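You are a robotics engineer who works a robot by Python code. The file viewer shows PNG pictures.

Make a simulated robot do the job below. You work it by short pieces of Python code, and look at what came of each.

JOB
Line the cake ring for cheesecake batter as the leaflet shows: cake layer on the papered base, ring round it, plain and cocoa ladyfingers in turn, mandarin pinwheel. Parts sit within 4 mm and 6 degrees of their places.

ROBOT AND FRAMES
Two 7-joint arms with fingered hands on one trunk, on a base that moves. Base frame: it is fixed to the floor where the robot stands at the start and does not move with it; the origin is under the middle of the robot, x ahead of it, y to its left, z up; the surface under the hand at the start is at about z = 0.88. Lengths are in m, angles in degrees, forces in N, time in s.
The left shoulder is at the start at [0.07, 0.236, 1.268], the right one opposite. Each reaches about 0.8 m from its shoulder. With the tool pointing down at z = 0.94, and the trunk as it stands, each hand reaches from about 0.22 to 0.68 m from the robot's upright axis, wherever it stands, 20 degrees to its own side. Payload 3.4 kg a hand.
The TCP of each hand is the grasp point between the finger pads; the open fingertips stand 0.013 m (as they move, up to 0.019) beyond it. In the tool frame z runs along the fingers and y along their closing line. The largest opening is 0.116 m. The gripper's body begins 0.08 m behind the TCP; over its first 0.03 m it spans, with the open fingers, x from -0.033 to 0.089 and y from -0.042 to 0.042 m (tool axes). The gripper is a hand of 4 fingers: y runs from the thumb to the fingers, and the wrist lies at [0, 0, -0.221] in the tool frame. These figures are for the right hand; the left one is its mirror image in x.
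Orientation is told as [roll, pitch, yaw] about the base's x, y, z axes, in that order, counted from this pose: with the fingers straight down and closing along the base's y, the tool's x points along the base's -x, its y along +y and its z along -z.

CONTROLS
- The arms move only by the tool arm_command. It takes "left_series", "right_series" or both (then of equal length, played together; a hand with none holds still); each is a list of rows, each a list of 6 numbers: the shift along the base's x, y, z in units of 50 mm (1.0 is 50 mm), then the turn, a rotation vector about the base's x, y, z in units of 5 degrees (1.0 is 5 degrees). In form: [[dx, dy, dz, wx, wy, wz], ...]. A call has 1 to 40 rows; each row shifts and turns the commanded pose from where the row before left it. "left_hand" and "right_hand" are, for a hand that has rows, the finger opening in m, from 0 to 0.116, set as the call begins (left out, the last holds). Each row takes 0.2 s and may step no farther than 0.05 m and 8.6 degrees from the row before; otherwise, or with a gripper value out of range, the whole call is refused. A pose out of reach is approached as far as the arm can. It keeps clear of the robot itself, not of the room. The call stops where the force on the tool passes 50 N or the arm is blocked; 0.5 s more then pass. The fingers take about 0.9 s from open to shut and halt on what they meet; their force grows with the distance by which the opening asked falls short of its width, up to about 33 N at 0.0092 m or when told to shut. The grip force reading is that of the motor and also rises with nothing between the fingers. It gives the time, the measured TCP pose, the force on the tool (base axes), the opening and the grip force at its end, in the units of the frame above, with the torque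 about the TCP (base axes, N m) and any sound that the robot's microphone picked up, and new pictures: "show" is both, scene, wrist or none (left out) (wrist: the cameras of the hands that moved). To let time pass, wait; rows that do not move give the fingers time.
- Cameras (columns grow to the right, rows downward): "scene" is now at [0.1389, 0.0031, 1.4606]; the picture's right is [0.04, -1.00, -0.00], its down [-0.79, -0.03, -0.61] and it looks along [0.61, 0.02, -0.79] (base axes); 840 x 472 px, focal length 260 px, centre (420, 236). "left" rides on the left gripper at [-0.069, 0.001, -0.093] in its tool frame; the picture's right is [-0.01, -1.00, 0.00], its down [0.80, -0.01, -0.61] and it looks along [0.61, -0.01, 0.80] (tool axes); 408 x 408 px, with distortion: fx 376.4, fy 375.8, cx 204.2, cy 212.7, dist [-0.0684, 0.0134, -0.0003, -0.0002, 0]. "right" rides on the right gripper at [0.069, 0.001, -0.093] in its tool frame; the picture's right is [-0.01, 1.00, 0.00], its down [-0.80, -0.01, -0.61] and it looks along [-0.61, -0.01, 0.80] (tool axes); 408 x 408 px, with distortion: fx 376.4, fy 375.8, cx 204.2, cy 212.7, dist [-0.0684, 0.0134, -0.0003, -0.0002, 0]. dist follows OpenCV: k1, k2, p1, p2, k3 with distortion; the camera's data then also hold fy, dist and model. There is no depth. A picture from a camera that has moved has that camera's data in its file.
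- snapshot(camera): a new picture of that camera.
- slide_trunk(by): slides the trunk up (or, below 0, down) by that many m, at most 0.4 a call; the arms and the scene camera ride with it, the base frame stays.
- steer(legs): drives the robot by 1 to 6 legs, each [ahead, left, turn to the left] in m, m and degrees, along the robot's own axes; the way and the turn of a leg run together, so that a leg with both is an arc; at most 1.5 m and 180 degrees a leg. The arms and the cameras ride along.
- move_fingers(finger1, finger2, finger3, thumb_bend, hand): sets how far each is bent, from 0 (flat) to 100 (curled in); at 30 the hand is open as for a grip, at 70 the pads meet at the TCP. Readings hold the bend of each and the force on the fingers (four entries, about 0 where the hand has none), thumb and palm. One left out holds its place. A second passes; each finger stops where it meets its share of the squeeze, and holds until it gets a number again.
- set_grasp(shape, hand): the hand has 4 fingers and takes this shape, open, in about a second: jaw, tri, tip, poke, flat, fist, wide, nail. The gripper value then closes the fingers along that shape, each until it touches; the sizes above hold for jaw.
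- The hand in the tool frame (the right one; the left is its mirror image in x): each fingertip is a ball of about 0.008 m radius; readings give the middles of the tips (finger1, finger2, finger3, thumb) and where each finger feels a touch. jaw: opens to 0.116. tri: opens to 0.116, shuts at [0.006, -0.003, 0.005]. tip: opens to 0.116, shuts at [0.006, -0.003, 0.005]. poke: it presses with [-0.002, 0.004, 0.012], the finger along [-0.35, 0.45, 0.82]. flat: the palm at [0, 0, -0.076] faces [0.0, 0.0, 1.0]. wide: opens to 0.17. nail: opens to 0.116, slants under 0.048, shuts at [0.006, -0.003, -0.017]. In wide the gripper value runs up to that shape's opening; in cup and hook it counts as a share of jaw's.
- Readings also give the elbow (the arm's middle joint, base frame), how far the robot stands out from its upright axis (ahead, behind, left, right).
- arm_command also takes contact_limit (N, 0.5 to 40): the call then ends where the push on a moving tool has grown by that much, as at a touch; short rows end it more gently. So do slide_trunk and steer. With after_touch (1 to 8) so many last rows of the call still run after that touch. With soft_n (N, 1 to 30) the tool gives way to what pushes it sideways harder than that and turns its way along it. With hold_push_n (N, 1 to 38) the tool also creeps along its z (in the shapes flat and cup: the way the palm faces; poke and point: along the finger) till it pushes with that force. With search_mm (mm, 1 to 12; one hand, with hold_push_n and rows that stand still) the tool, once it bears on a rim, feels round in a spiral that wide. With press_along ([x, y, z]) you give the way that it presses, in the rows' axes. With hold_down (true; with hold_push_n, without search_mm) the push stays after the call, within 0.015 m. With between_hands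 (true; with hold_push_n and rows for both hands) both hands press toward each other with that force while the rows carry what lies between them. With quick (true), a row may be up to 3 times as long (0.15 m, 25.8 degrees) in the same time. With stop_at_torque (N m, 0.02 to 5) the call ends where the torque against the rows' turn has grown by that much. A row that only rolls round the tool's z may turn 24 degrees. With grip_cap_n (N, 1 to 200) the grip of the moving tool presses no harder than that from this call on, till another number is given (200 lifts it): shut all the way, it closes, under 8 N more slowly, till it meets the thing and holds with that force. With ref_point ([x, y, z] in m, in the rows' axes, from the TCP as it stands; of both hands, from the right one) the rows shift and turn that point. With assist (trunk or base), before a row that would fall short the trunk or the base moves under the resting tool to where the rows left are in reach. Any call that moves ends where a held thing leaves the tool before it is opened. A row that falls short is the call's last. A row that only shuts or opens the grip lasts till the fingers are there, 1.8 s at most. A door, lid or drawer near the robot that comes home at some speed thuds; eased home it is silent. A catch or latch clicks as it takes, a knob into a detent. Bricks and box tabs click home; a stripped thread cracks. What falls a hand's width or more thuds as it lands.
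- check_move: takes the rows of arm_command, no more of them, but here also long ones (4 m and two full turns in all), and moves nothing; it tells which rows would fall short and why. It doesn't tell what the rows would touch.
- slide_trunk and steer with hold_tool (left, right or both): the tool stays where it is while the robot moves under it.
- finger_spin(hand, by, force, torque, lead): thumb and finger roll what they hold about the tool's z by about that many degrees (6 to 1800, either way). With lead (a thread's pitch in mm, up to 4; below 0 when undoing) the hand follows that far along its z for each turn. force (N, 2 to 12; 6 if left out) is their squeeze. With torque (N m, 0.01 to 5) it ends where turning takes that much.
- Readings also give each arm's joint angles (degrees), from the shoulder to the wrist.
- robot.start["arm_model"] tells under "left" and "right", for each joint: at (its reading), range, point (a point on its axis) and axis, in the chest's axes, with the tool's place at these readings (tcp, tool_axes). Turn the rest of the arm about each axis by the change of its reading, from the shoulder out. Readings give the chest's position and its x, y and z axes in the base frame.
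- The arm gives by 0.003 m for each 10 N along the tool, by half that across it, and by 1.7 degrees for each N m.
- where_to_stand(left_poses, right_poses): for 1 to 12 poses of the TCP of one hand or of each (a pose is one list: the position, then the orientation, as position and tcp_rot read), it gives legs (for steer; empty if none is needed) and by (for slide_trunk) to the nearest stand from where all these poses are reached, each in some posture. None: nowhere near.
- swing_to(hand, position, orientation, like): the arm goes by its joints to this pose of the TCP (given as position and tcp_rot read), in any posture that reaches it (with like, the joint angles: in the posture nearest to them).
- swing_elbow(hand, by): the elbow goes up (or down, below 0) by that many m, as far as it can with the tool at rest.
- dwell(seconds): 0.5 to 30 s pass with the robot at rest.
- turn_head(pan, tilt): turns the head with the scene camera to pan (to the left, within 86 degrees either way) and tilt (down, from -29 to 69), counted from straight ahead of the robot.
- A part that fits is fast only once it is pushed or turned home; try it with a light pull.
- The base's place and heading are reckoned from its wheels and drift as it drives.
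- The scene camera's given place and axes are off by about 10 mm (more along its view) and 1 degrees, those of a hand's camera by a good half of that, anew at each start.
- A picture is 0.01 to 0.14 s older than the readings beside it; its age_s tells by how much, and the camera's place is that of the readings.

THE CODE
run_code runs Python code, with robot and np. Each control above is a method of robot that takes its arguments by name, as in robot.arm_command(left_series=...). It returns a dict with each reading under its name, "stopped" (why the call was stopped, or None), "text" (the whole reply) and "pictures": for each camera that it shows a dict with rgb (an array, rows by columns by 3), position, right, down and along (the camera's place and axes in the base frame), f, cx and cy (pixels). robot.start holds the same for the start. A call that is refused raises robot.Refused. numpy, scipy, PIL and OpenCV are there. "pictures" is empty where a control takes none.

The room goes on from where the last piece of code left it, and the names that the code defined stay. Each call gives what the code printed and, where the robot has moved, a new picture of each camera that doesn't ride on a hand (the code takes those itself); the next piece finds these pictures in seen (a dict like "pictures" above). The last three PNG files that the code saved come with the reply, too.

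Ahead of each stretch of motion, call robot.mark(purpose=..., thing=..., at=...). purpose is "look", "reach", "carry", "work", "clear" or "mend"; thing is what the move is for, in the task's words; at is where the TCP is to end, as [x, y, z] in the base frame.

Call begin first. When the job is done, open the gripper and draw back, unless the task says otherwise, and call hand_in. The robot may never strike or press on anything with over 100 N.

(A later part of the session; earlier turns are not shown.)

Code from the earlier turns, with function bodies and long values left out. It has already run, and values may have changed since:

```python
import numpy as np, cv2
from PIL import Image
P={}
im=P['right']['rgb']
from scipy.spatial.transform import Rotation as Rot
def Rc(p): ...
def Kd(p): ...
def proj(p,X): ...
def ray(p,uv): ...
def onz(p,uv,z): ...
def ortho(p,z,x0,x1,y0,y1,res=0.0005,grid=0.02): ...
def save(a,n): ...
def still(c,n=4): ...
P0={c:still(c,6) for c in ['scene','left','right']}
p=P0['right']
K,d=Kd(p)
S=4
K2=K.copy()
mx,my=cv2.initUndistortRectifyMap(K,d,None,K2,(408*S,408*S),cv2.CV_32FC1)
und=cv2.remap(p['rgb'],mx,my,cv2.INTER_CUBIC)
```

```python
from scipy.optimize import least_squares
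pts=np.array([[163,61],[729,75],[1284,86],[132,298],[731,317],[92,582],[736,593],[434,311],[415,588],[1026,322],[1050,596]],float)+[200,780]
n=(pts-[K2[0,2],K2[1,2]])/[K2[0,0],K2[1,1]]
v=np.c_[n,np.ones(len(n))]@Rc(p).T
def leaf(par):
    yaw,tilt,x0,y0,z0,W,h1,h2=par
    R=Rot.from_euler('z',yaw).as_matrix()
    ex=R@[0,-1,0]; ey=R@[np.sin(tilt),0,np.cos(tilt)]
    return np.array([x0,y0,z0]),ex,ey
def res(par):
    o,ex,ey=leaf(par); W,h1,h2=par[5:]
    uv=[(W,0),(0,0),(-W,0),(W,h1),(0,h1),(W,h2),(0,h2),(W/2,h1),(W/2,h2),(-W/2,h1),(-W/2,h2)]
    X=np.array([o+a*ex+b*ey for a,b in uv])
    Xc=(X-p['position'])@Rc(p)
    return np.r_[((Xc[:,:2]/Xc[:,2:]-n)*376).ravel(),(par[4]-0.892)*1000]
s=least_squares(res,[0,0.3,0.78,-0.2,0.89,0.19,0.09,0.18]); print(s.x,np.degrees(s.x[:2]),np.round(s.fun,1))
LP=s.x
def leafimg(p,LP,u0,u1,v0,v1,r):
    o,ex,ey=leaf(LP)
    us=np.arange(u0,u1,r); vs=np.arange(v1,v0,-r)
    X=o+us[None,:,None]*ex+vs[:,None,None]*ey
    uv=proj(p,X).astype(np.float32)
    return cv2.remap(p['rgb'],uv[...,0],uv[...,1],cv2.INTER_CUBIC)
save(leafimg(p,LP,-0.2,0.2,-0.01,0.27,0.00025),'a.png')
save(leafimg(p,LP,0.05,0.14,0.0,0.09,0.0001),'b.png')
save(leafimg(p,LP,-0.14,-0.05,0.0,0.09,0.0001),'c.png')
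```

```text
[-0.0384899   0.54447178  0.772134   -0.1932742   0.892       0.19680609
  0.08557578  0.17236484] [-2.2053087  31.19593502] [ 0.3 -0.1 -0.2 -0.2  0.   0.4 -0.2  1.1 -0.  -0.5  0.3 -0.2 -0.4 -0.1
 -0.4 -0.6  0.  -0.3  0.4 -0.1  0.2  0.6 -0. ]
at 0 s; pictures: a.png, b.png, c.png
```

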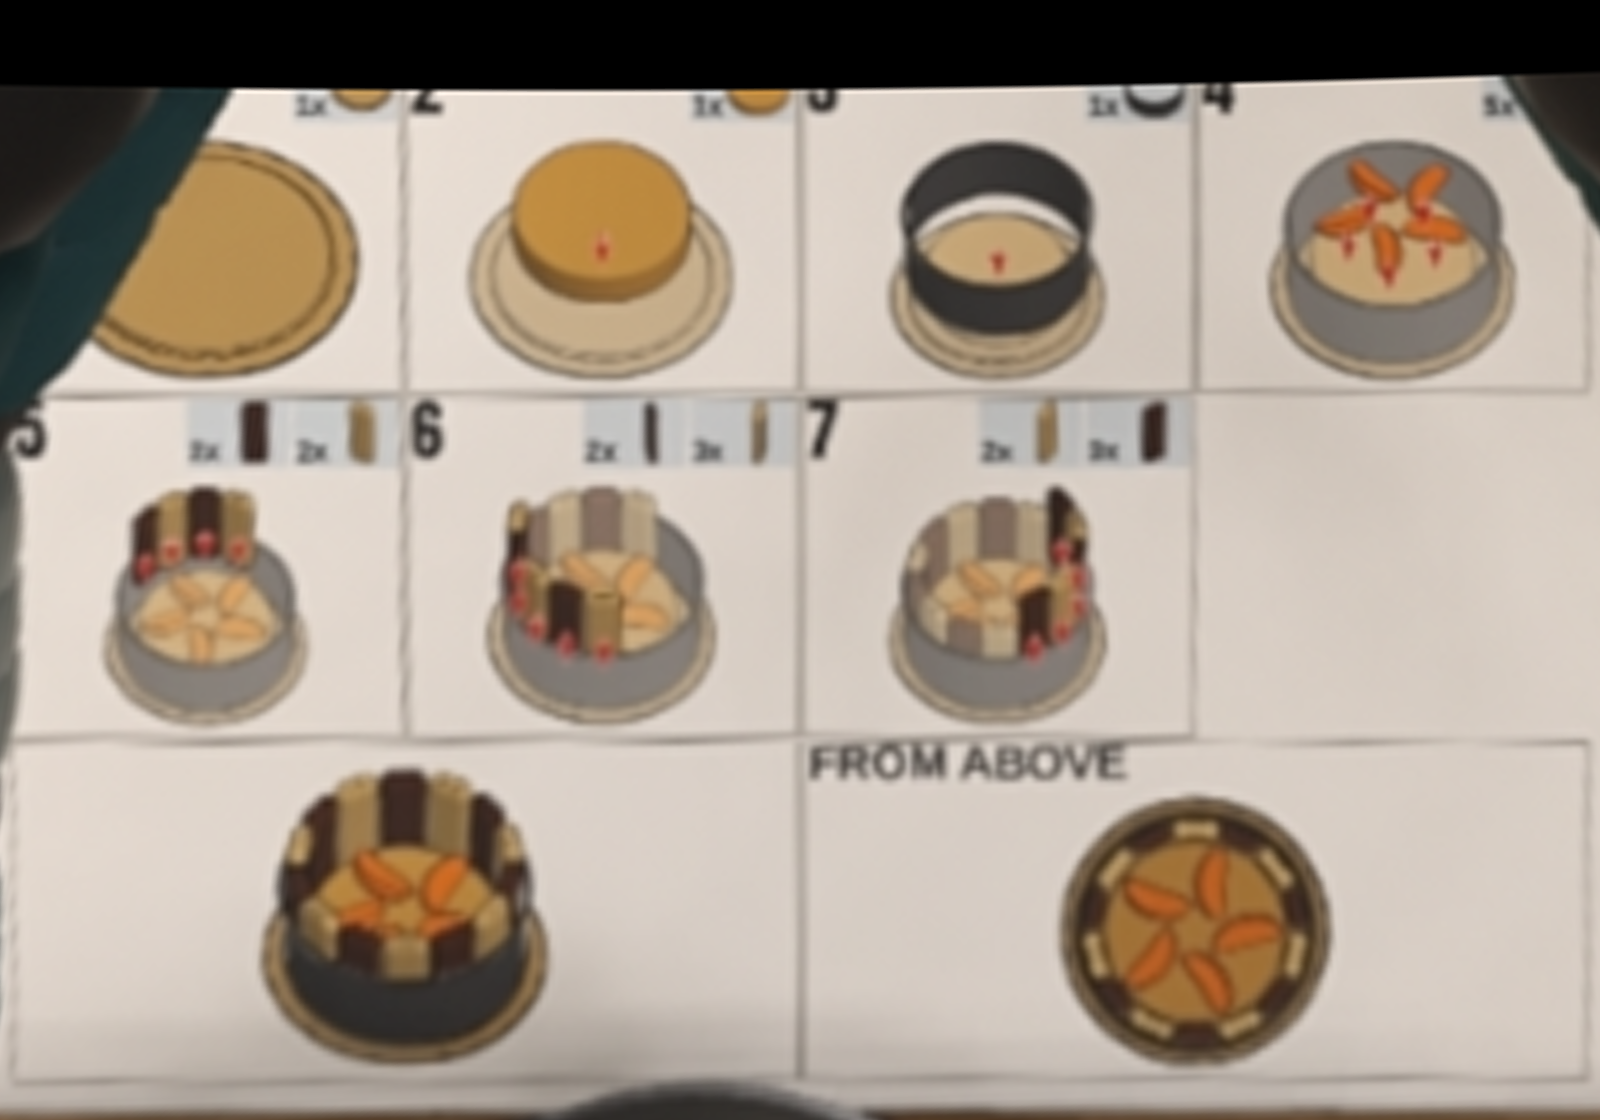

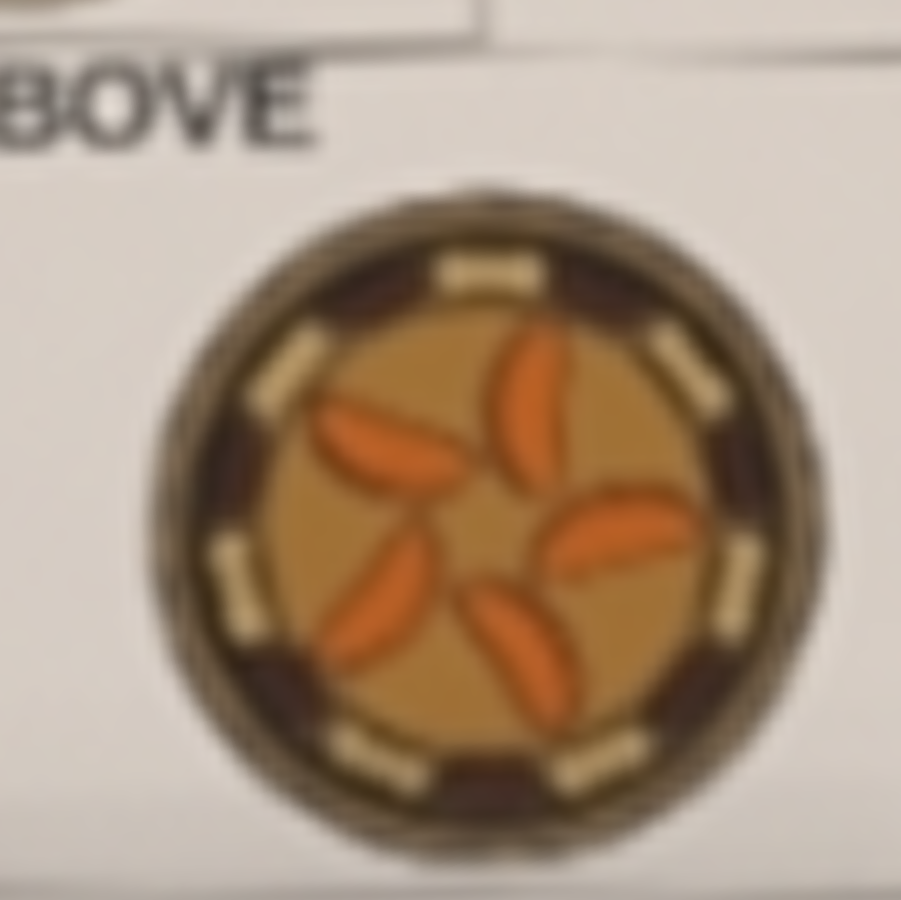

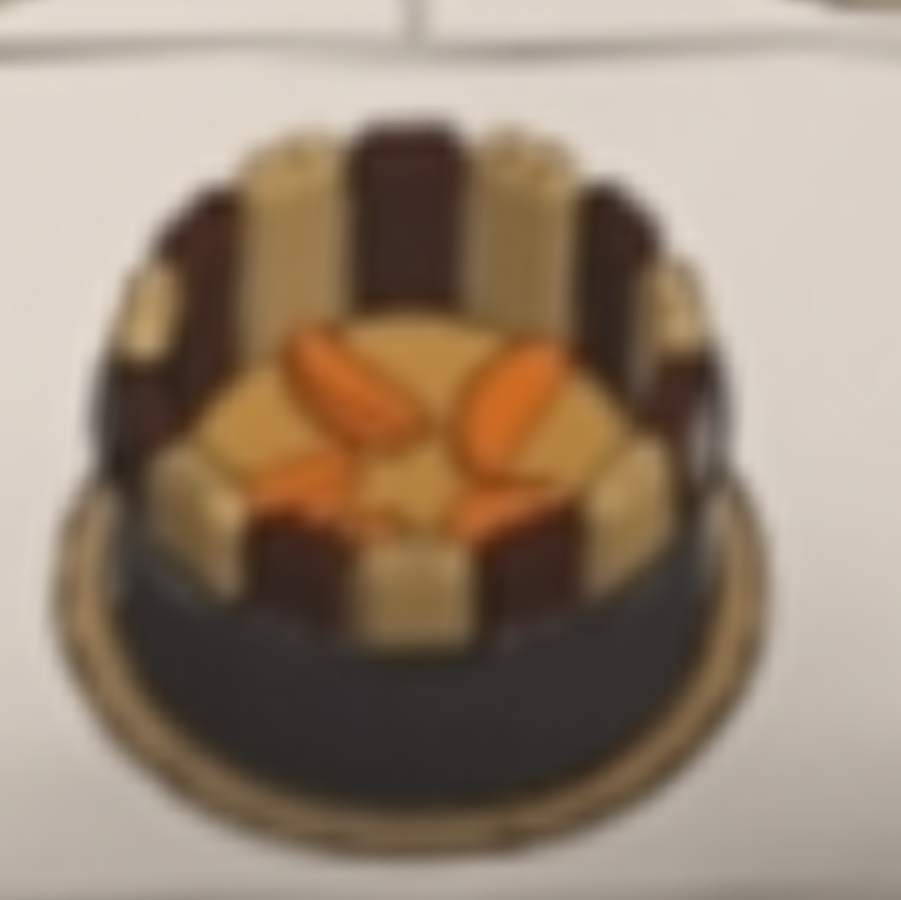

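```python
AM=robot.start['arm_model']
def FK(hand,q,full=False):
    m=AM[hand]; R=np.eye(3); t=np.zeros(3); pts=[]
    for i in range(7):
        a=np.array(m['axis'][i]); a/=np.linalg.norm(a); pt=np.array(m['point'][i])
        Ri=Rot.from_rotvec(a*np.radians(q[i]-m['at'][i])).as_matrix()
        pts.append(R@pt+t)
        t=R@(pt-Ri@pt)+t; R=R@Ri
    pos=R@np.array(m['tcp'])+t; Rt=R@np.array(m['tool_axes']).T
    return (pos,Rt,pts) if full else (pos,Rt)
R0=np.diag([-1.,1,-1])
def Rtool(rpy): return Rot.from_euler('xyz',rpy,degrees=True).as_matrix()@R0
def IK(hand,pos,rpy,chest,q0=None,w=0.00002):
    m=AM[hand]; q0=np.array(m['at'] if q0 is None else q0,float); lo,hi=np.array(m['range']).T
    Rt=Rtool(rpy)
    def f(q):
        p_,R_=FK(hand,q)
        return np.r_[p_+chest-pos,Rot.from_matrix(R_@Rt.T).as_rotvec()*0.2,(q-q0)[:6]*w]
    s=least_squares(f,np.clip(q0,lo+1,hi-1),bounds=(lo,hi))
    return s.x,np.linalg.norm(s.fun[:6])
print(robot.where_to_stand(left_poses=[[0.755,0.30,0.895,0,0,0],[0.72,0.04,0.895,0,0,0],[0.53,0.295,0.9,0,0,0],[0.56,0.07,0.93,0,0,0]],right_poses=[[0.665,-0.18,0.94,0,0,0],[0.62,0.07,0.97,0,0,90],[0.56,0.135,0.97,0,0,180],[0.47,-0.05,0.96,0,0,180],[0.46,-0.3,0.96,0,0,180]])['text'])
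for dx in [0.12,0.15]:
  ch=np.array([0.0042+dx,0.02,1.2686])
  print('dx',dx)
  for h,pos,yaw in [('left',[0.755,0.30,0.895],0),('left',[0.72,0.04,0.895],0),('left',[0.67,0.01,0.895],90),('left',[0.56,0.07,0.93],0),('left',[0.53,0.295,0.9],0),('right',[0.665,-0.18,0.94],0),('right',[0.56,0.07,0.94],0),('right',[0.62,0.07,0.97],90),('right',[0.56,0.135,0.97],180),('right',[0.50,0.07,1.06],90),('right',[0.47,-0.05,0.96],180),('right',[0.46,-0.3,1.06],180)]:
    q0=np.array(AM[h]['at']); q0[6]+= yaw if h=='left' else -yaw
    q,e=IK(h,np.array(pos),[0,0,yaw],ch,q0); print(h,pos,yaw,np.round(q),round(e,4))
```

```text
legs: [[0.15, 0.15, 0.0], [0.0, 0.0, -15.0]]
by: -0.1
dx 0.12
left [0.755, 0.3, 0.895] 0 [ 74.  10. -86.  12. -95.  74. -89.] 0.0048
left [0.72, 0.04, 0.895] 0 [ 73. -15. -89.  12. -98.  74. -62.] 0.0085
left [0.67, 0.01, 0.895] 90 [  73.   -4.  -92.   41. -101.   77.   47.] 0.0
left [0.56, 0.07, 0.93] 0 [  75.   25.  -93.   96. -105.   82.  -18.] 0.0
left [0.53, 0.295, 0.9] 0 [  71.   65.  -95.  112. -106.   72.  -41.] 0.0
right [0.665, -0.18, 0.94] 0 [ 78.  36. -92.  77. -97.  80. 131.] 0.0
right [0.56, 0.07, 0.94] 0 [  78.    5.  -95.   80. -101.   82.  166.] 0.0
right [0.62, 0.07, 0.97] 90 [ 81.   0. -93.  63. -97.  84.  64.] 0.0
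right [0.56, 0.135, 0.97] 180 [ 81.  -8. -94.  66. -97.  84. -15.] 0.0
right [0.5, 0.07, 1.06] 90 [ 89.   9. -87.  98. -90.  93.  89.] 0.0
right [0.47, -0.05, 0.96] 180 [  79.   35.  -96.  121. -104.   84.   -3.] 0.0
right [0.46, -0.3, 1.06] 180 [ 93.  89. -91. 133. -88.  92. -46.] 0.0
dx 0.15
left [0.755, 0.3, 0.895] 0 [ 73.  27. -87.  43. -97.  76. -74.] 0.0
left [0.72, 0.04, 0.895] 0 [  73.   -3.  -91.   37. -100.   77.  -49.] 0.0
left [0.67, 0.01, 0.895] 90 [  73.    2.  -93.   57. -103.   78.   56.] 0.0
left [0.56, 0.07, 0.93] 0 [  74.   27.  -94.  103. -106.   83.  -13.] 0.0
left [0.53, 0.295, 0.9] 0 [  71.   70.  -97.  118. -108.   72.  -38.] 0.0
right [0.665, -0.18, 0.94] 0 [ 78.  41. -92.  87. -98.  79. 136.] 0.0
right [0.56, 0.07, 0.94] 0 [  97.    2. -116.   87.  -81.   64.  172.] 0.0001
right [0.62, 0.07, 0.97] 90 [ 81.   4. -93.  73. -97.  84.  70.] 0.0
right [0.56, 0.135, 0.97] 180 [ 81.  -6. -94.  74. -98.  84.  -9.] 0.0
right [0.5, 0.07, 1.06] 90 [ 89.  10. -87. 104. -90.  93.  94.] 0.0
right [0.47, -0.05, 0.96] 180 [  79.   36.  -98.  126. -106.   84.    2.] 0.0
right [0.46, -0.3, 1.06] 180 [ 94.  95. -91. 140. -88.  92. -46.] 0.0
at 0 s; pictures: scene
```

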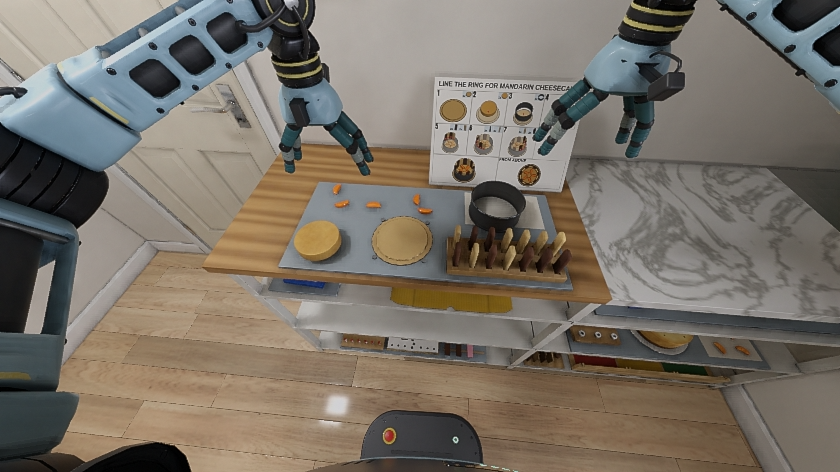

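```python
robot.mark(purpose="reach",thing="cake layer",at=[0.655,0.189,1.164])
r=robot.steer(legs=[[0.13,0,0]])
print(r['text'])
P1={c:still(c,5) for c in ['scene','left','right']}
def up(a,s=2): return cv2.resize(a,None,fx=s,fy=s,interpolation=cv2.INTER_CUBIC)
save(up(P1['left']['rgb'],2.5),'l.png'); save(up(P1['right']['rgb'],2.5),'r.png')
```

```text
time_s: 2.0
left_position: [0.6554, 0.1893, 1.1633]
left_tcp_rot: [0.0, 0.2, 0.0]
left_force: [0.3, -1.0, 0.0]
left_ft_torque: [-0.04, -0.05, -0.02]
left_finger_gap: 0.1159
left_grasp_force: 0.1
left_shape: jaw
left_bend: [30.0, 30.0, 30.0, 30.0]
left_finger forces: [0.1, 0.0, 0.0, 0.0, 0.0, 0.0]
left_fingertips: [[-0.0189, 0.0663, 0.0048], [0.0194, 0.0673, 0.0054], [0.0193, -0.0664, 0.0049], [-0.0196, -0.0661, 0.0051]]
left_joint angles: [96.5, 38.0, -78.1, 83.8, -86.5, 106.3, -43.2]
left_elbow: [0.4294, 0.3801, 1.2996]
right_position: [0.6531, -0.2306, 1.2173]
right_tcp_rot: [-0.1, 0.3, -0.1]
right_force: [-0.4, 0.1, -0.2]
right_ft_torque: [0.02, -0.02, 0.02]
right_finger_gap: 0.116
right_grasp_force: 0.1
right_shape: jaw
right_bend: [30.0, 30.0, 30.0, 30.0]
right_finger forces: [0.0, 0.1, 0.0, 0.0, 0.0, 0.0]
right_fingertips: [[0.0186, 0.0663, 0.0052], [-0.0192, 0.0659, 0.0051], [-0.0191, -0.0658, 0.005], [0.019, -0.0657, 0.005]]
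right_joint angles: [104.4, 41.2, -79.9, 80.0, -82.2, 111.0, 131.2]
right_elbow: [0.415, -0.3962, 1.3311]
trunk travel left (down, up): [-0.775, 0.165]
robot x, y, heading: [0.1322, 0.0011, 0.0]
stands out: [0.622, 0.263, 0.453, 0.465]
chest position: [0.1365, -0.0007, 1.2675]
chest axes: [[1.0, -0.0009, -0.0047], [0.0009, 1.0, 0.0001], [0.0047, -0.0001, 1.0]]
head pan, tilt: [2.2, 52.2]
at 2 s; pictures: scene, l.png, r.png
```

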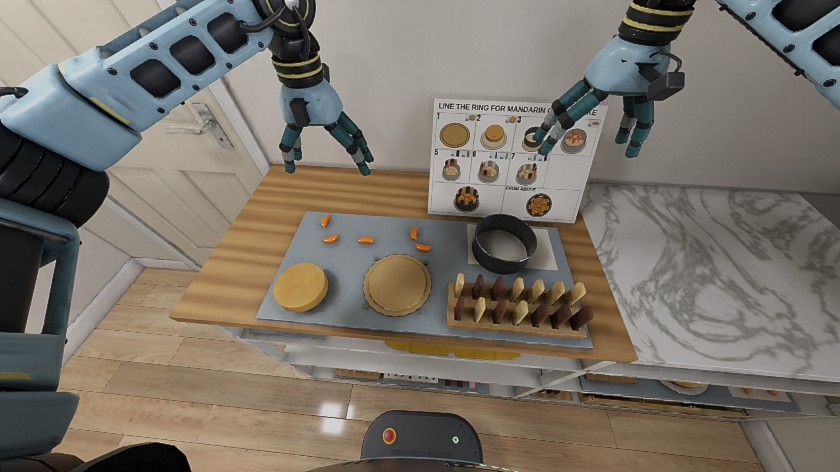

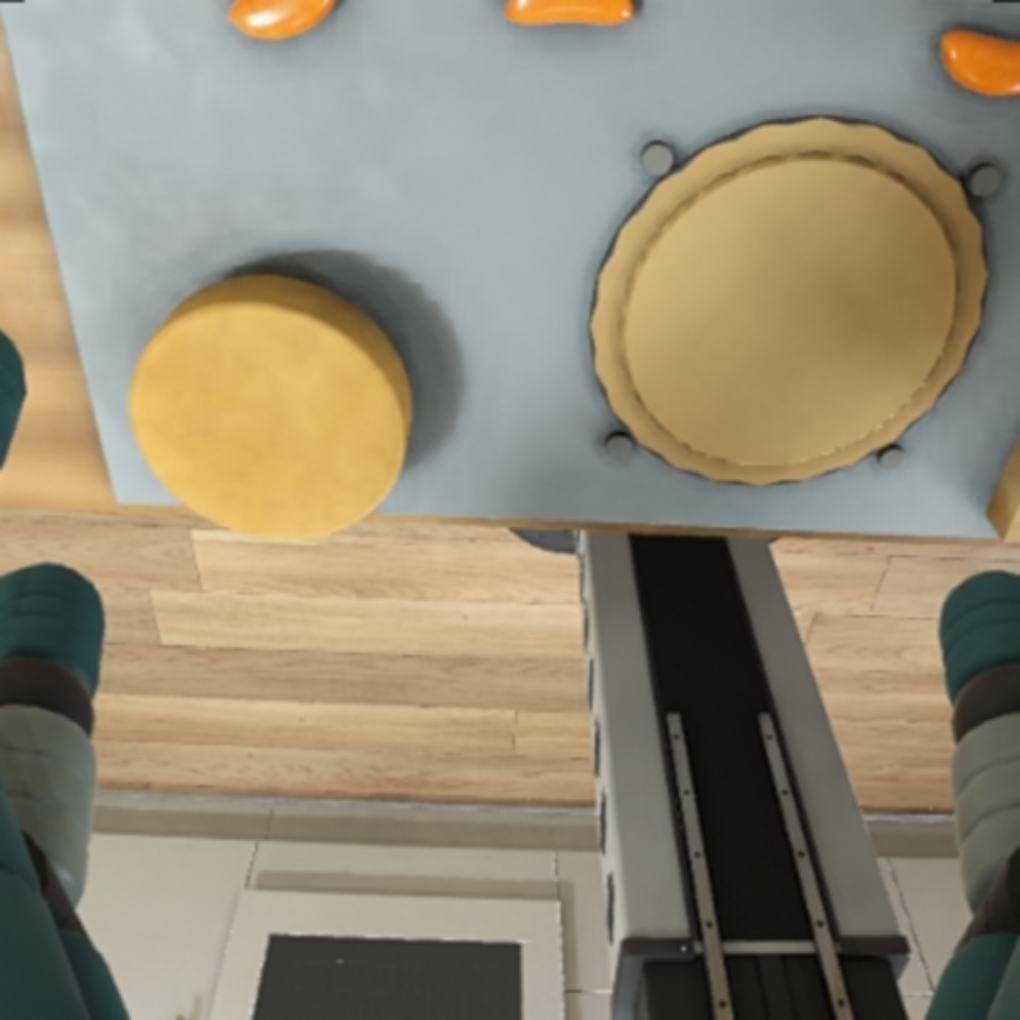

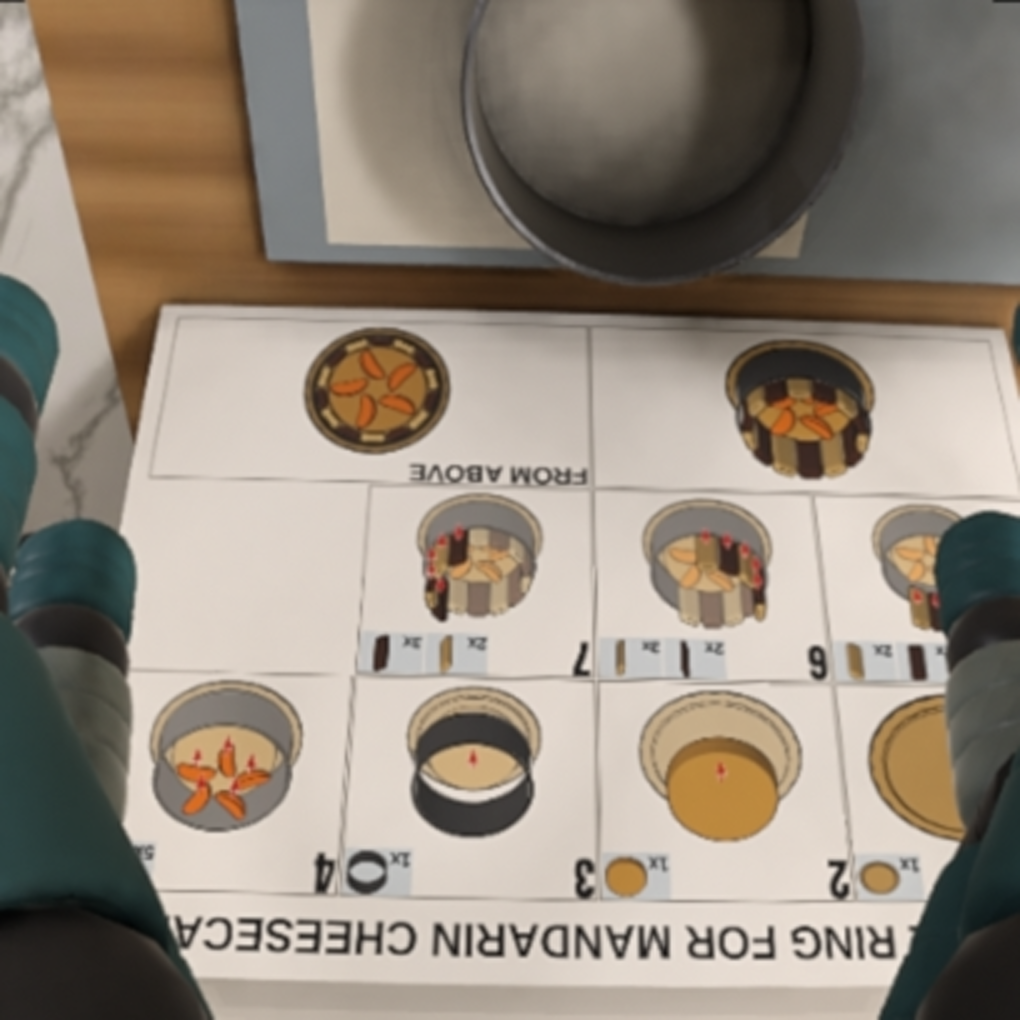

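```python
def crop(p,u0,u1,v0,v1,s,name=None,pts=None,lines=None,gam=1.0,ticks=True):
    a=p['rgb'][v0:v1,u0:u1]
    if gam!=1: a=(255*(a/255.)**gam).astype(np.uint8)
    a=cv2.resize(a,None,fx=s,fy=s,interpolation=cv2.INTER_CUBIC)
    f=lambda q:((np.asarray(q,float)-[u0,v0]+0.5)*s-0.5)
    if ticks:
        st=10 if s>=5 else 20
        for u in range(-(-u0//st)*st,u1,st):
            x=int(round(f([u,0])[0])); cv2.line(a,(x,0),(x,8),(255,0,0),1); cv2.putText(a,str(u),(x+2,18),0,0.4,(255,0,0),1)
        for v in range(-(-v0//st)*st,v1,st):
            y=int(round(f([0,v])[1])); cv2.line(a,(0,y),(8,y),(255,0,0),1); cv2.putText(a,str(v),(9,y+4),0,0.4,(255,0,0),1)
    if pts is not None:
        for q in f(np.asarray(pts).reshape(-1,2)): cv2.circle(a,(int(round(q[0]*16)),int(round(q[1]*16))),24,(0,0,255),-1,cv2.LINE_AA,4)
    if lines is not None:
        for L in lines: cv2.polylines(a,[np.clip(np.round(f(L)*16),-1e6,1e6).astype(np.int32)],False,(0,255,0),1,cv2.LINE_AA,4)
    if name: save(a,name)
    return a
crop(P1['left'],225,408,35,210,6,'a.png')
crop(P1['left'],40,180,95,225,7,'b.png')
crop(P0['left'],235,408,0,100,7,'c.png')
for PP,rr in [(P0,robot.start),(P1,r)]:
  for h in ['left','right']:
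    q=PP[h]; Rt=Rtool(rr[h+'_tcp_rot'])
    print(h,q['position'],np.round(Rt.T@(q['position']-rr[h+'_position']),4),np.round(Rot.from_matrix(Rt.T@Rc(q)).as_euler('xyz',degrees=True),2),rr[h+'_position'],rr[h+'_tcp_rot'])
```

```text
left [0.5935 0.1891 1.2564] [-0.0684  0.0003 -0.0923] [-3.733e+01 -3.000e-02 -9.058e+01] [0.5249, 0.1888, 1.1642] [0.0, 0.1, 0.0]
right [ 0.4508 -0.2294  1.3115] [ 0.0702  0.0008 -0.0924] [-3.736e+01  1.000e-02  9.045e+01] [0.521, -0.2302, 1.2191] [0.0, 0.0, 0.0]
left [0.7245 0.1896 1.2548] [-0.0688  0.0003 -0.0917] [-3.738e+01  4.000e-02 -9.044e+01] [0.6554, 0.1893, 1.1633] [0.0, 0.2, 0.0]
right [ 0.5831 -0.2304  1.3106] [ 0.0705 -0.0001 -0.0929] [-37.43   0.13  90.39] [0.6531, -0.2306, 1.2173] [-0.1, 0.3, -0.1]
at 2 s; pictures: a.png, b.png, c.png
```

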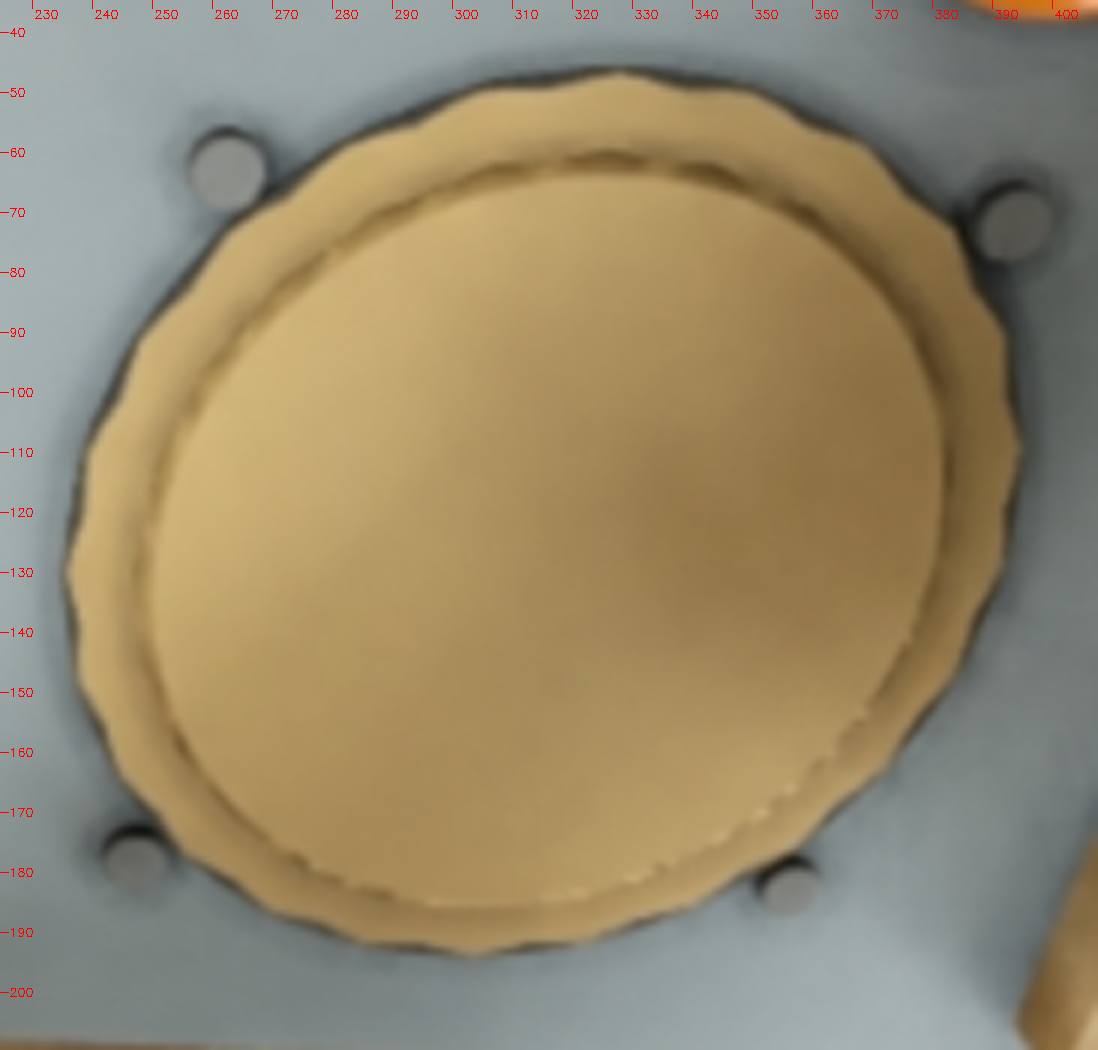

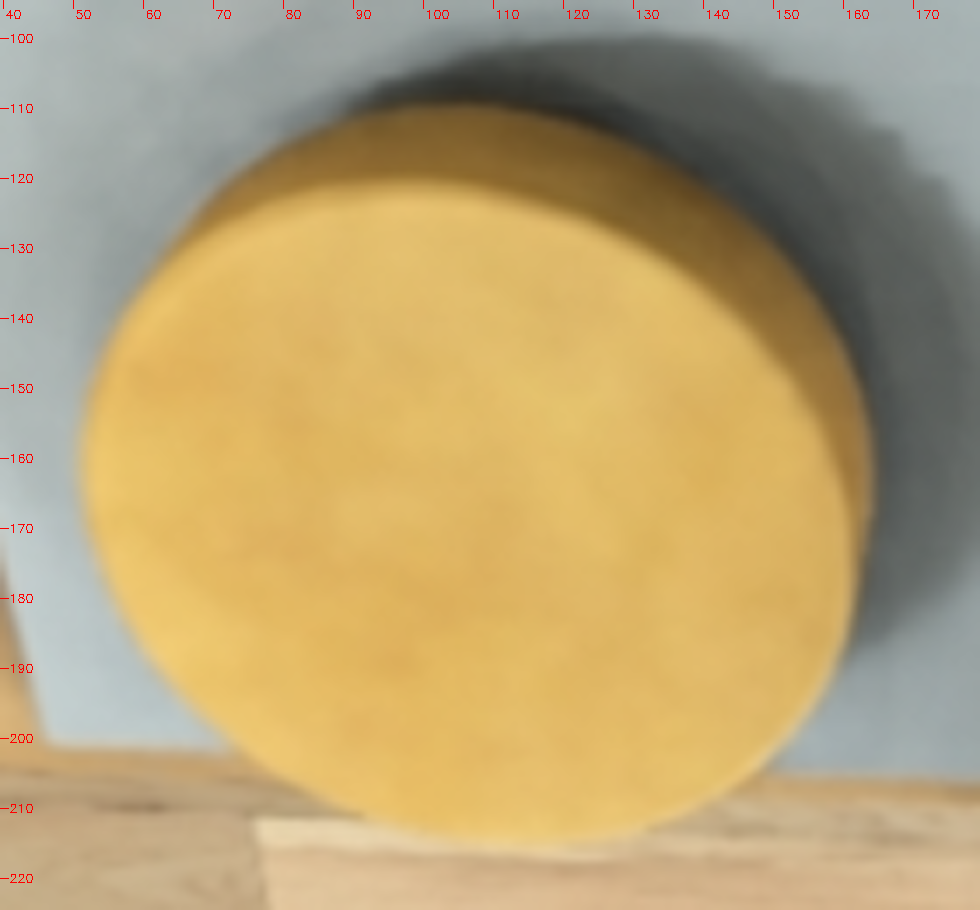

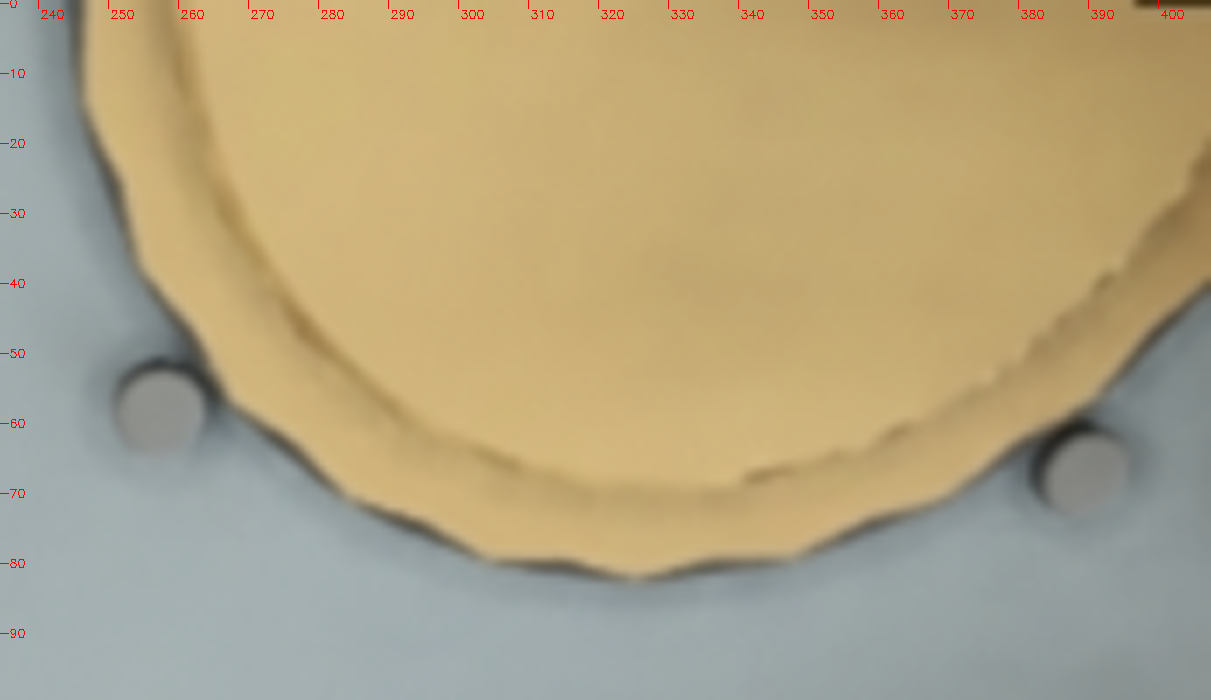

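```python
from scipy.ndimage import map_coordinates, gaussian_filter1d
def tri(obs):
    A=np.zeros((3,3)); b=np.zeros(3)
    for p,uv in obs:
        v=ray(p,uv)[0]; M=np.eye(3)-np.outer(v,v); A+=M; b+=M@p['position']
    X=np.linalg.solve(A,b); return X,[np.round(proj(p,X)-uv,2) for p,uv in obs]
def unc(x,y,u0,v0,s): return np.array([(x+0.5)/s-0.5+u0,(y+0.5)/s-0.5+v0])
print(tri([(P0['left'],unc(161,413,235,0,7)),(P1['left'],unc(136,864,225,35,6))]))
print(tri([(P0['left'],unc(1088,473,235,0,7)),(P1['left'],unc(791,890,225,35,6))]))
def circ(c,r,n=120,a0=0,a1=360):
    a=np.radians(np.linspace(a0,a1,n)); return np.c_[c[0]+r*np.cos(a),c[1]+r*np.sin(a),np.full(n,c[2])]
def samp(img,uv):
    return map_coordinates(img,[uv[...,1],uv[...,0]],order=3,mode='nearest')
def edges(p,X,chan,sign=0,w=3,minS=3,cen=None):
    """edge points along the normals of the projected curve X; sign>0: chan rises outward"""
    uv=proj(p,X); t=np.gradient(uv,axis=0); t/=np.linalg.norm(t,axis=1,keepdims=True); nrm=np.c_[t[:,1],-t[:,0]]
    if cen is not None:
        c=proj(p,cen); nrm*=np.sign(((uv-c)*nrm).sum(1))[:,None]
    s=np.arange(-w-1,w+1.01,0.2); G=chan(p['rgb'].astype(float)); H,W=G.shape
    pr=np.mean([samp(G,uv[:,None]+nrm[:,None]*s[None,:,None]+t[:,None]*k) for k in(-1,0,1)],0)
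    g=gaussian_filter1d(pr,2.5,axis=1,order=1)*5
    g=np.abs(g) if sign==0 else g*sign
    out=[]
    for i in range(len(uv)):
        j=5+np.argmax(g[i,5:-5])
        if g[i,j]<minS or j<=5 or j>=len(s)-6: continue
        d=0.5*(g[i,j-1]-g[i,j+1])/(g[i,j-1]-2*g[i,j]+g[i,j+1])
        q=uv[i]+nrm[i]*(s[j]+0.2*d)
        if 3<q[0]<W-4 and 3<q[1]<H-4: out.append(q)
    return np.array(out).reshape(-1,2)
lum=lambda a:a@[0.3,0.59,0.11]
yel=lambda a:a[...,0]-a[...,2]
def fitc(obs,c0,r0,fixz=False,fixr=False):
    def f(x):
        z=c0[2] if fixz else x[2]; r=r0 if fixr else x[3]
        return np.r_[np.concatenate([(np.linalg.norm(onz(p,uv,z)[:,:2]-x[:2],axis=1)-r)*1000 for p,uv in obs]),(x[2]-z),(x[3]-r)]
    s=least_squares(f,np.r_[c0,r0],loss='soft_l1',f_scale=0.3,x_scale=0.001)
    x=s.x.copy()
    if fixz:x[2]=c0[2]
    if fixr:x[3]=r0
    return x,np.sqrt(np.mean(s.fun**2))
c=[0.555,0.07,0.892]
obs=[(P1['left'],np.array([unc(x,y,225,35,6) for x,y in [(150,590),(190,420),(300,280),(450,200),(600,174),(780,215),(900,330),(942,480),(900,660),(790,790),(640,878),(480,906),(330,878),(200,755)]])),
     (P0['left'],np.array([unc(x,y,235,0,7) for x,y in [(200,60),(240,200),(330,340),(480,445),(650,484),(830,460),(990,378),(1110,275),(1195,160)]]))]
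print('disc',fitc(obs,c,0.069))
obs=[(P1['left'],np.array([unc(x,y,40,95,7) for x,y in [(80,470),(110,620),(220,745),(370,822),(530,844),(680,815),(800,730),(852,580),(800,400),(650,250),(420,180),(230,215),(120,325)]])),
     (P0['left'],np.array([[17,25],[30,60],[55,86],[95,98.5],[125,90],[145,68],[153,40]]))]
print('cake top',fitc(obs,[0.53,0.29,0.92],0.056))
obs=[(P1['left'],np.array([unc(x,y,40,95,7) for x,y in [(220,190),(330,122),(470,102),(620,138),(750,228),(840,345),(873,470)]]))]
print('cake bottom',fitc(obs,[0.53,0.29,0.883],0.056,fixz=True))
```

```text
(array([0.49902307, 0.13937405, 0.89873404]), [array([-0.16, -0.01]), array([0.13, 0.01])])
(array([0.49462323, 0.01396881, 0.89905599]), [array([-0.55, -0.08]), array([0.44, 0.11])])
disc (array([0.5594704 , 0.07431265, 0.90153767, 0.0673392 ]), np.float64(0.668520644722014))
cake top (array([0.52812811, 0.28512692, 0.93414035, 0.05496643]), np.float64(0.741735508704647))
cake bottom (array([0.51386401, 0.29229153, 0.883     , 0.05911085]), np.float64(0.37823761400678774))
at 2 s; pictures: none, as the robot has not moved
```

```python
CMD={'left':np.array([0.6556,0.1890,1.1629,0,0.15,0.]),'right':np.array([0.6528,-0.2308,1.2175,0,0.25,0.])}
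LAST={'r':r}
VIEWS=[]
def plan(start,wps,acc=0.45):
    """wps: list of (pose6, m per row, corner radius). Gives poses, one per row."""
    Q=[np.array(start,float)]+[np.array(w[0],float) for w in wps]
    V=[w[1] for w in wps]; B=[w[2] if len(w)>2 else 0.02 for w in wps]
    def ln(a,b): return max(np.linalg.norm(a[:3]-b[:3]),np.linalg.norm(a[3:]-b[3:])*0.001,1e-9)
    pts=[Q[0]]; vs=[V[0]]; cur=Q[0]
    for i in range(1,len(Q)):
        if i<len(Q)-1 and B[i-1]>0:
            l0=ln(Q[i-1],Q[i]); l1=ln(Q[i],Q[i+1])
            a=Q[i]+(Q[i-1]-Q[i])*min(B[i-1]/l0,0.5 if i>1 else 0.9); b=Q[i]+(Q[i+1]-Q[i])*min(B[i-1]/l1,0.5 if i<len(Q)-2 else 0.9)
        else: a=b=Q[i]
        for t in np.linspace(0,1,61)[1:]: pts.append(cur+(a-cur)*t); vs.append(V[i-1])
        if a is not b:
            for t in np.linspace(0,1,31)[1:]: pts.append((1-t)**2*a+2*t*(1-t)*Q[i]+t*t*b); vs.append(V[i-1]*(1-t)+V[i]*t)
        cur=b
    pts=np.array(pts); vs=np.array(vs); d=np.diff(pts,axis=0)
    ds=np.maximum(np.maximum(np.linalg.norm(d[:,:3],axis=1),np.linalg.norm(d[:,3:],axis=1)*0.047/8.2),1e-9)
    dp=np.linalg.norm(d[:,:3],axis=1)
    v=np.minimum(0.047,np.r_[vs[0],vs[1:]*ds/np.maximum(dp,1e-9)]); A=acc*0.047
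    v[0]=min(v[0],0.004); v[-1]=min(v[-1],0.002)
    for i in range(1,len(v)): v[i]=min(v[i],np.sqrt(v[i-1]**2+2*A*ds[i-1]))
    for i in range(len(v)-2,-1,-1): v[i]=min(v[i],np.sqrt(v[i+1]**2+2*A*ds[i]))
    T=np.r_[0,np.cumsum(ds*2/(v[1:]+v[:-1]))]; N=max(1,int(np.ceil(T[-1]-0.02)))
    tt=np.linspace(0,T[-1],N+1)[1:]
    return np.stack([np.interp(tt,T,pts[:,k]) for k in range(6)],1)
def torows(start,poses):
    rows=[]; a=np.array(start,float)
    for b in poses:
        w=Rot.from_matrix(Rtool(b[3:])@Rtool(a[3:]).T).as_rotvec()
        rows.append([float(x) for x in np.r_[(b[:3]-a[:3])/0.05,np.degrees(w)/5]]); a=b
    return rows
def brief(r,hs):
    print('t',r['time_s'],'stopped',r['stopped'])
    for h in hs:
        print(' ',h,r[h+'_position'],r[h+'_tcp_rot'],'cmd',np.round(CMD[h],4).tolist(),'F',r[h+'_force'],'gap',r[h+'_finger_gap'],'grip',r[h+'_grasp_force'],'q',r[h+'_joint angles'])
    ex=[l for l in r['text'].split('\n') if not any(l.startswith(k) for k in('left_','right_','time_s','trunk travel','robot x','stands out','chest','head pan'))]
    if ex: print('  ',ex)
def build(left=None,right=None,pad=0,pre=0):
    ps={h:plan(CMD[h],w) if not isinstance(w,np.ndarray) else w for h,w in(('left',left),('right',right)) if w is not None}
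    N=max(len(v) for v in ps.values())+pad+pre
    for h in ps:
        ps[h]=np.array([CMD[h]]*pre+list(ps[h])+[ps[h][-1]]*(N-pre-len(ps[h])))
    return ps,{h+'_series':torows(CMD[h],ps[h]) for h in ps}
def go(left=None,right=None,pad=0,pre=0,**kw):
    ps,a=build(left,right,pad,pre)
    r=robot.arm_command(**a,**kw); LAST['r']=r
    for h in ps:
        CMD[h]=ps[h][-1].copy()
        if r['stopped']:
            m=np.r_[r[h+'_position'],r[h+'_tcp_rot']]; m[5]+=360*np.round((CMD[h][5]-m[5])/360); CMD[h]=m
    print('rows',len(list(ps.values())[0]),end=' '); brief(r,list(ps)); return r
def chk(left=None,right=None):
    ps,a=build(left,right); print(len(list(ps.values())[0]),'rows:',robot.check_move(**a)['text'])
def look(h,n=4,tag=''):
    p=still(h,n); r=LAST['r']; p['hand']=h; p['tag']=tag
    if h!='scene':
        p['tcp']=np.array(r[h+'_position']); p['rpy']=np.array(r[h+'_tcp_rot']); p['cmd']=CMD[h].copy(); p['tips']=np.array(r[h+'_fingertips']); p['q']=np.array(r[h+'_joint angles'])
    VIEWS.append(p); p['i']=len(VIEWS)-1; return p
for PP,rr,tg in[(P0,robot.start,'start'),(P1,r,'drive')]:
    for h in['left','right']:
        p=PP[h]; p.update(hand=h,tag=tg,tcp=np.array(rr[h+'_position']),rpy=np.array(rr[h+'_tcp_rot']),tips=np.array(rr[h+'_fingertips']),q=np.array(rr[h+'_joint angles']),i=len(VIEWS)); VIEWS.append(p)
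chk(left=[([0.575,0.245,1.08,0,0,55],0.045,0.03),([0.527,0.287,1.0,0,0,90],0.045,0.02),([0.527,0.287,0.92,0,0,90],0.03)])
print(robot.snapshot(camera='left').keys())
```

```text
15 rows: every row is in reach
left fingertips at the last pose, as now bent (base frame): [[0.458, 0.307, 0.917], [0.458, 0.269, 0.917], [0.59, 0.268, 0.917], [0.59, 0.306, 0.917]]
dict_keys(['stopped', 'text', 'taken', 'pictures'])
at 2 s; pictures: scene
```

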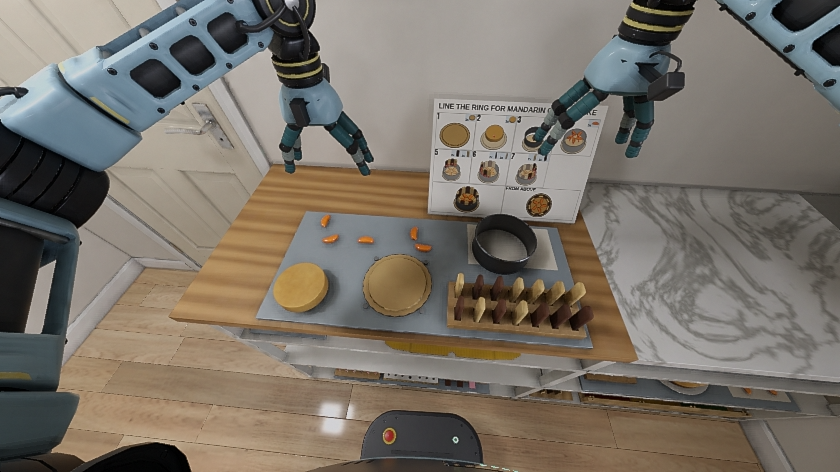

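```python
robot.mark(purpose="reach",thing="cake layer",at=[0.527,0.287,0.915])
r=robot.set_grasp(shape='wide',hand='left'); LAST['r']=r; print(r['left_fingertips'],r['left_finger_gap'],r['left_position'])
go(left=[([0.585,0.243,1.075,0,0,52],0.045)],left_hand=0.145)
pa=look('left',tag='cake_in1')
go(left=[([0.527,0.287,1.0,0,0,90],0.045)])
pb=look('left',tag='cake_in2'); print(pb['tips'])
save(up(pa['rgb'],2.5),'a.png'); save(up(pb['rgb'],2.5),'b.png')
```

```text
[[-0.0189, 0.093, -0.0131], [0.019, 0.0934, -0.0126], [0.0187, -0.0933, -0.0128], [-0.02, -0.0925, -0.0105]] 0.1674 [0.6537, 0.1895, 1.1644]
rows 9 t 6.0 stopped None
  left [0.5822, 0.2436, 1.076] [-0.1, -0.2, 52.0] cmd [0.585, 0.243, 1.075, 0.0, 0.0, 52.0] F [0.8, -0.4, -0.3] gap 0.1443 grip 0.0 q [89.7, 59.6, -84.6, 109.7, -88.7, 94.8, 12.2]
   ["left joints allow a turn about the tool's z of: [180.0, -160.0]"]
rows 7 t 7.8 stopped None
  left [0.5248, 0.2879, 1.0018] [-0.2, 0.1, 89.8] cmd [0.527, 0.287, 1.0, 0.0, 0.0, 90.0] F [0.7, -0.4, 0.0] gap 0.1443 grip 0.1 q [80.3, 75.0, -88.3, 122.8, -96.6, 84.7, 48.0]
   ["left joints allow a turn about the tool's z of: [220.0, -120.0]"]
[[-0.0195  0.0801 -0.0032]
 [ 0.0198  0.0801 -0.0033]
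 [ 0.0188 -0.0799 -0.0038]
 [-0.0191 -0.0801 -0.0045]]
at 8 s; pictures: scene, a.png, b.png
```

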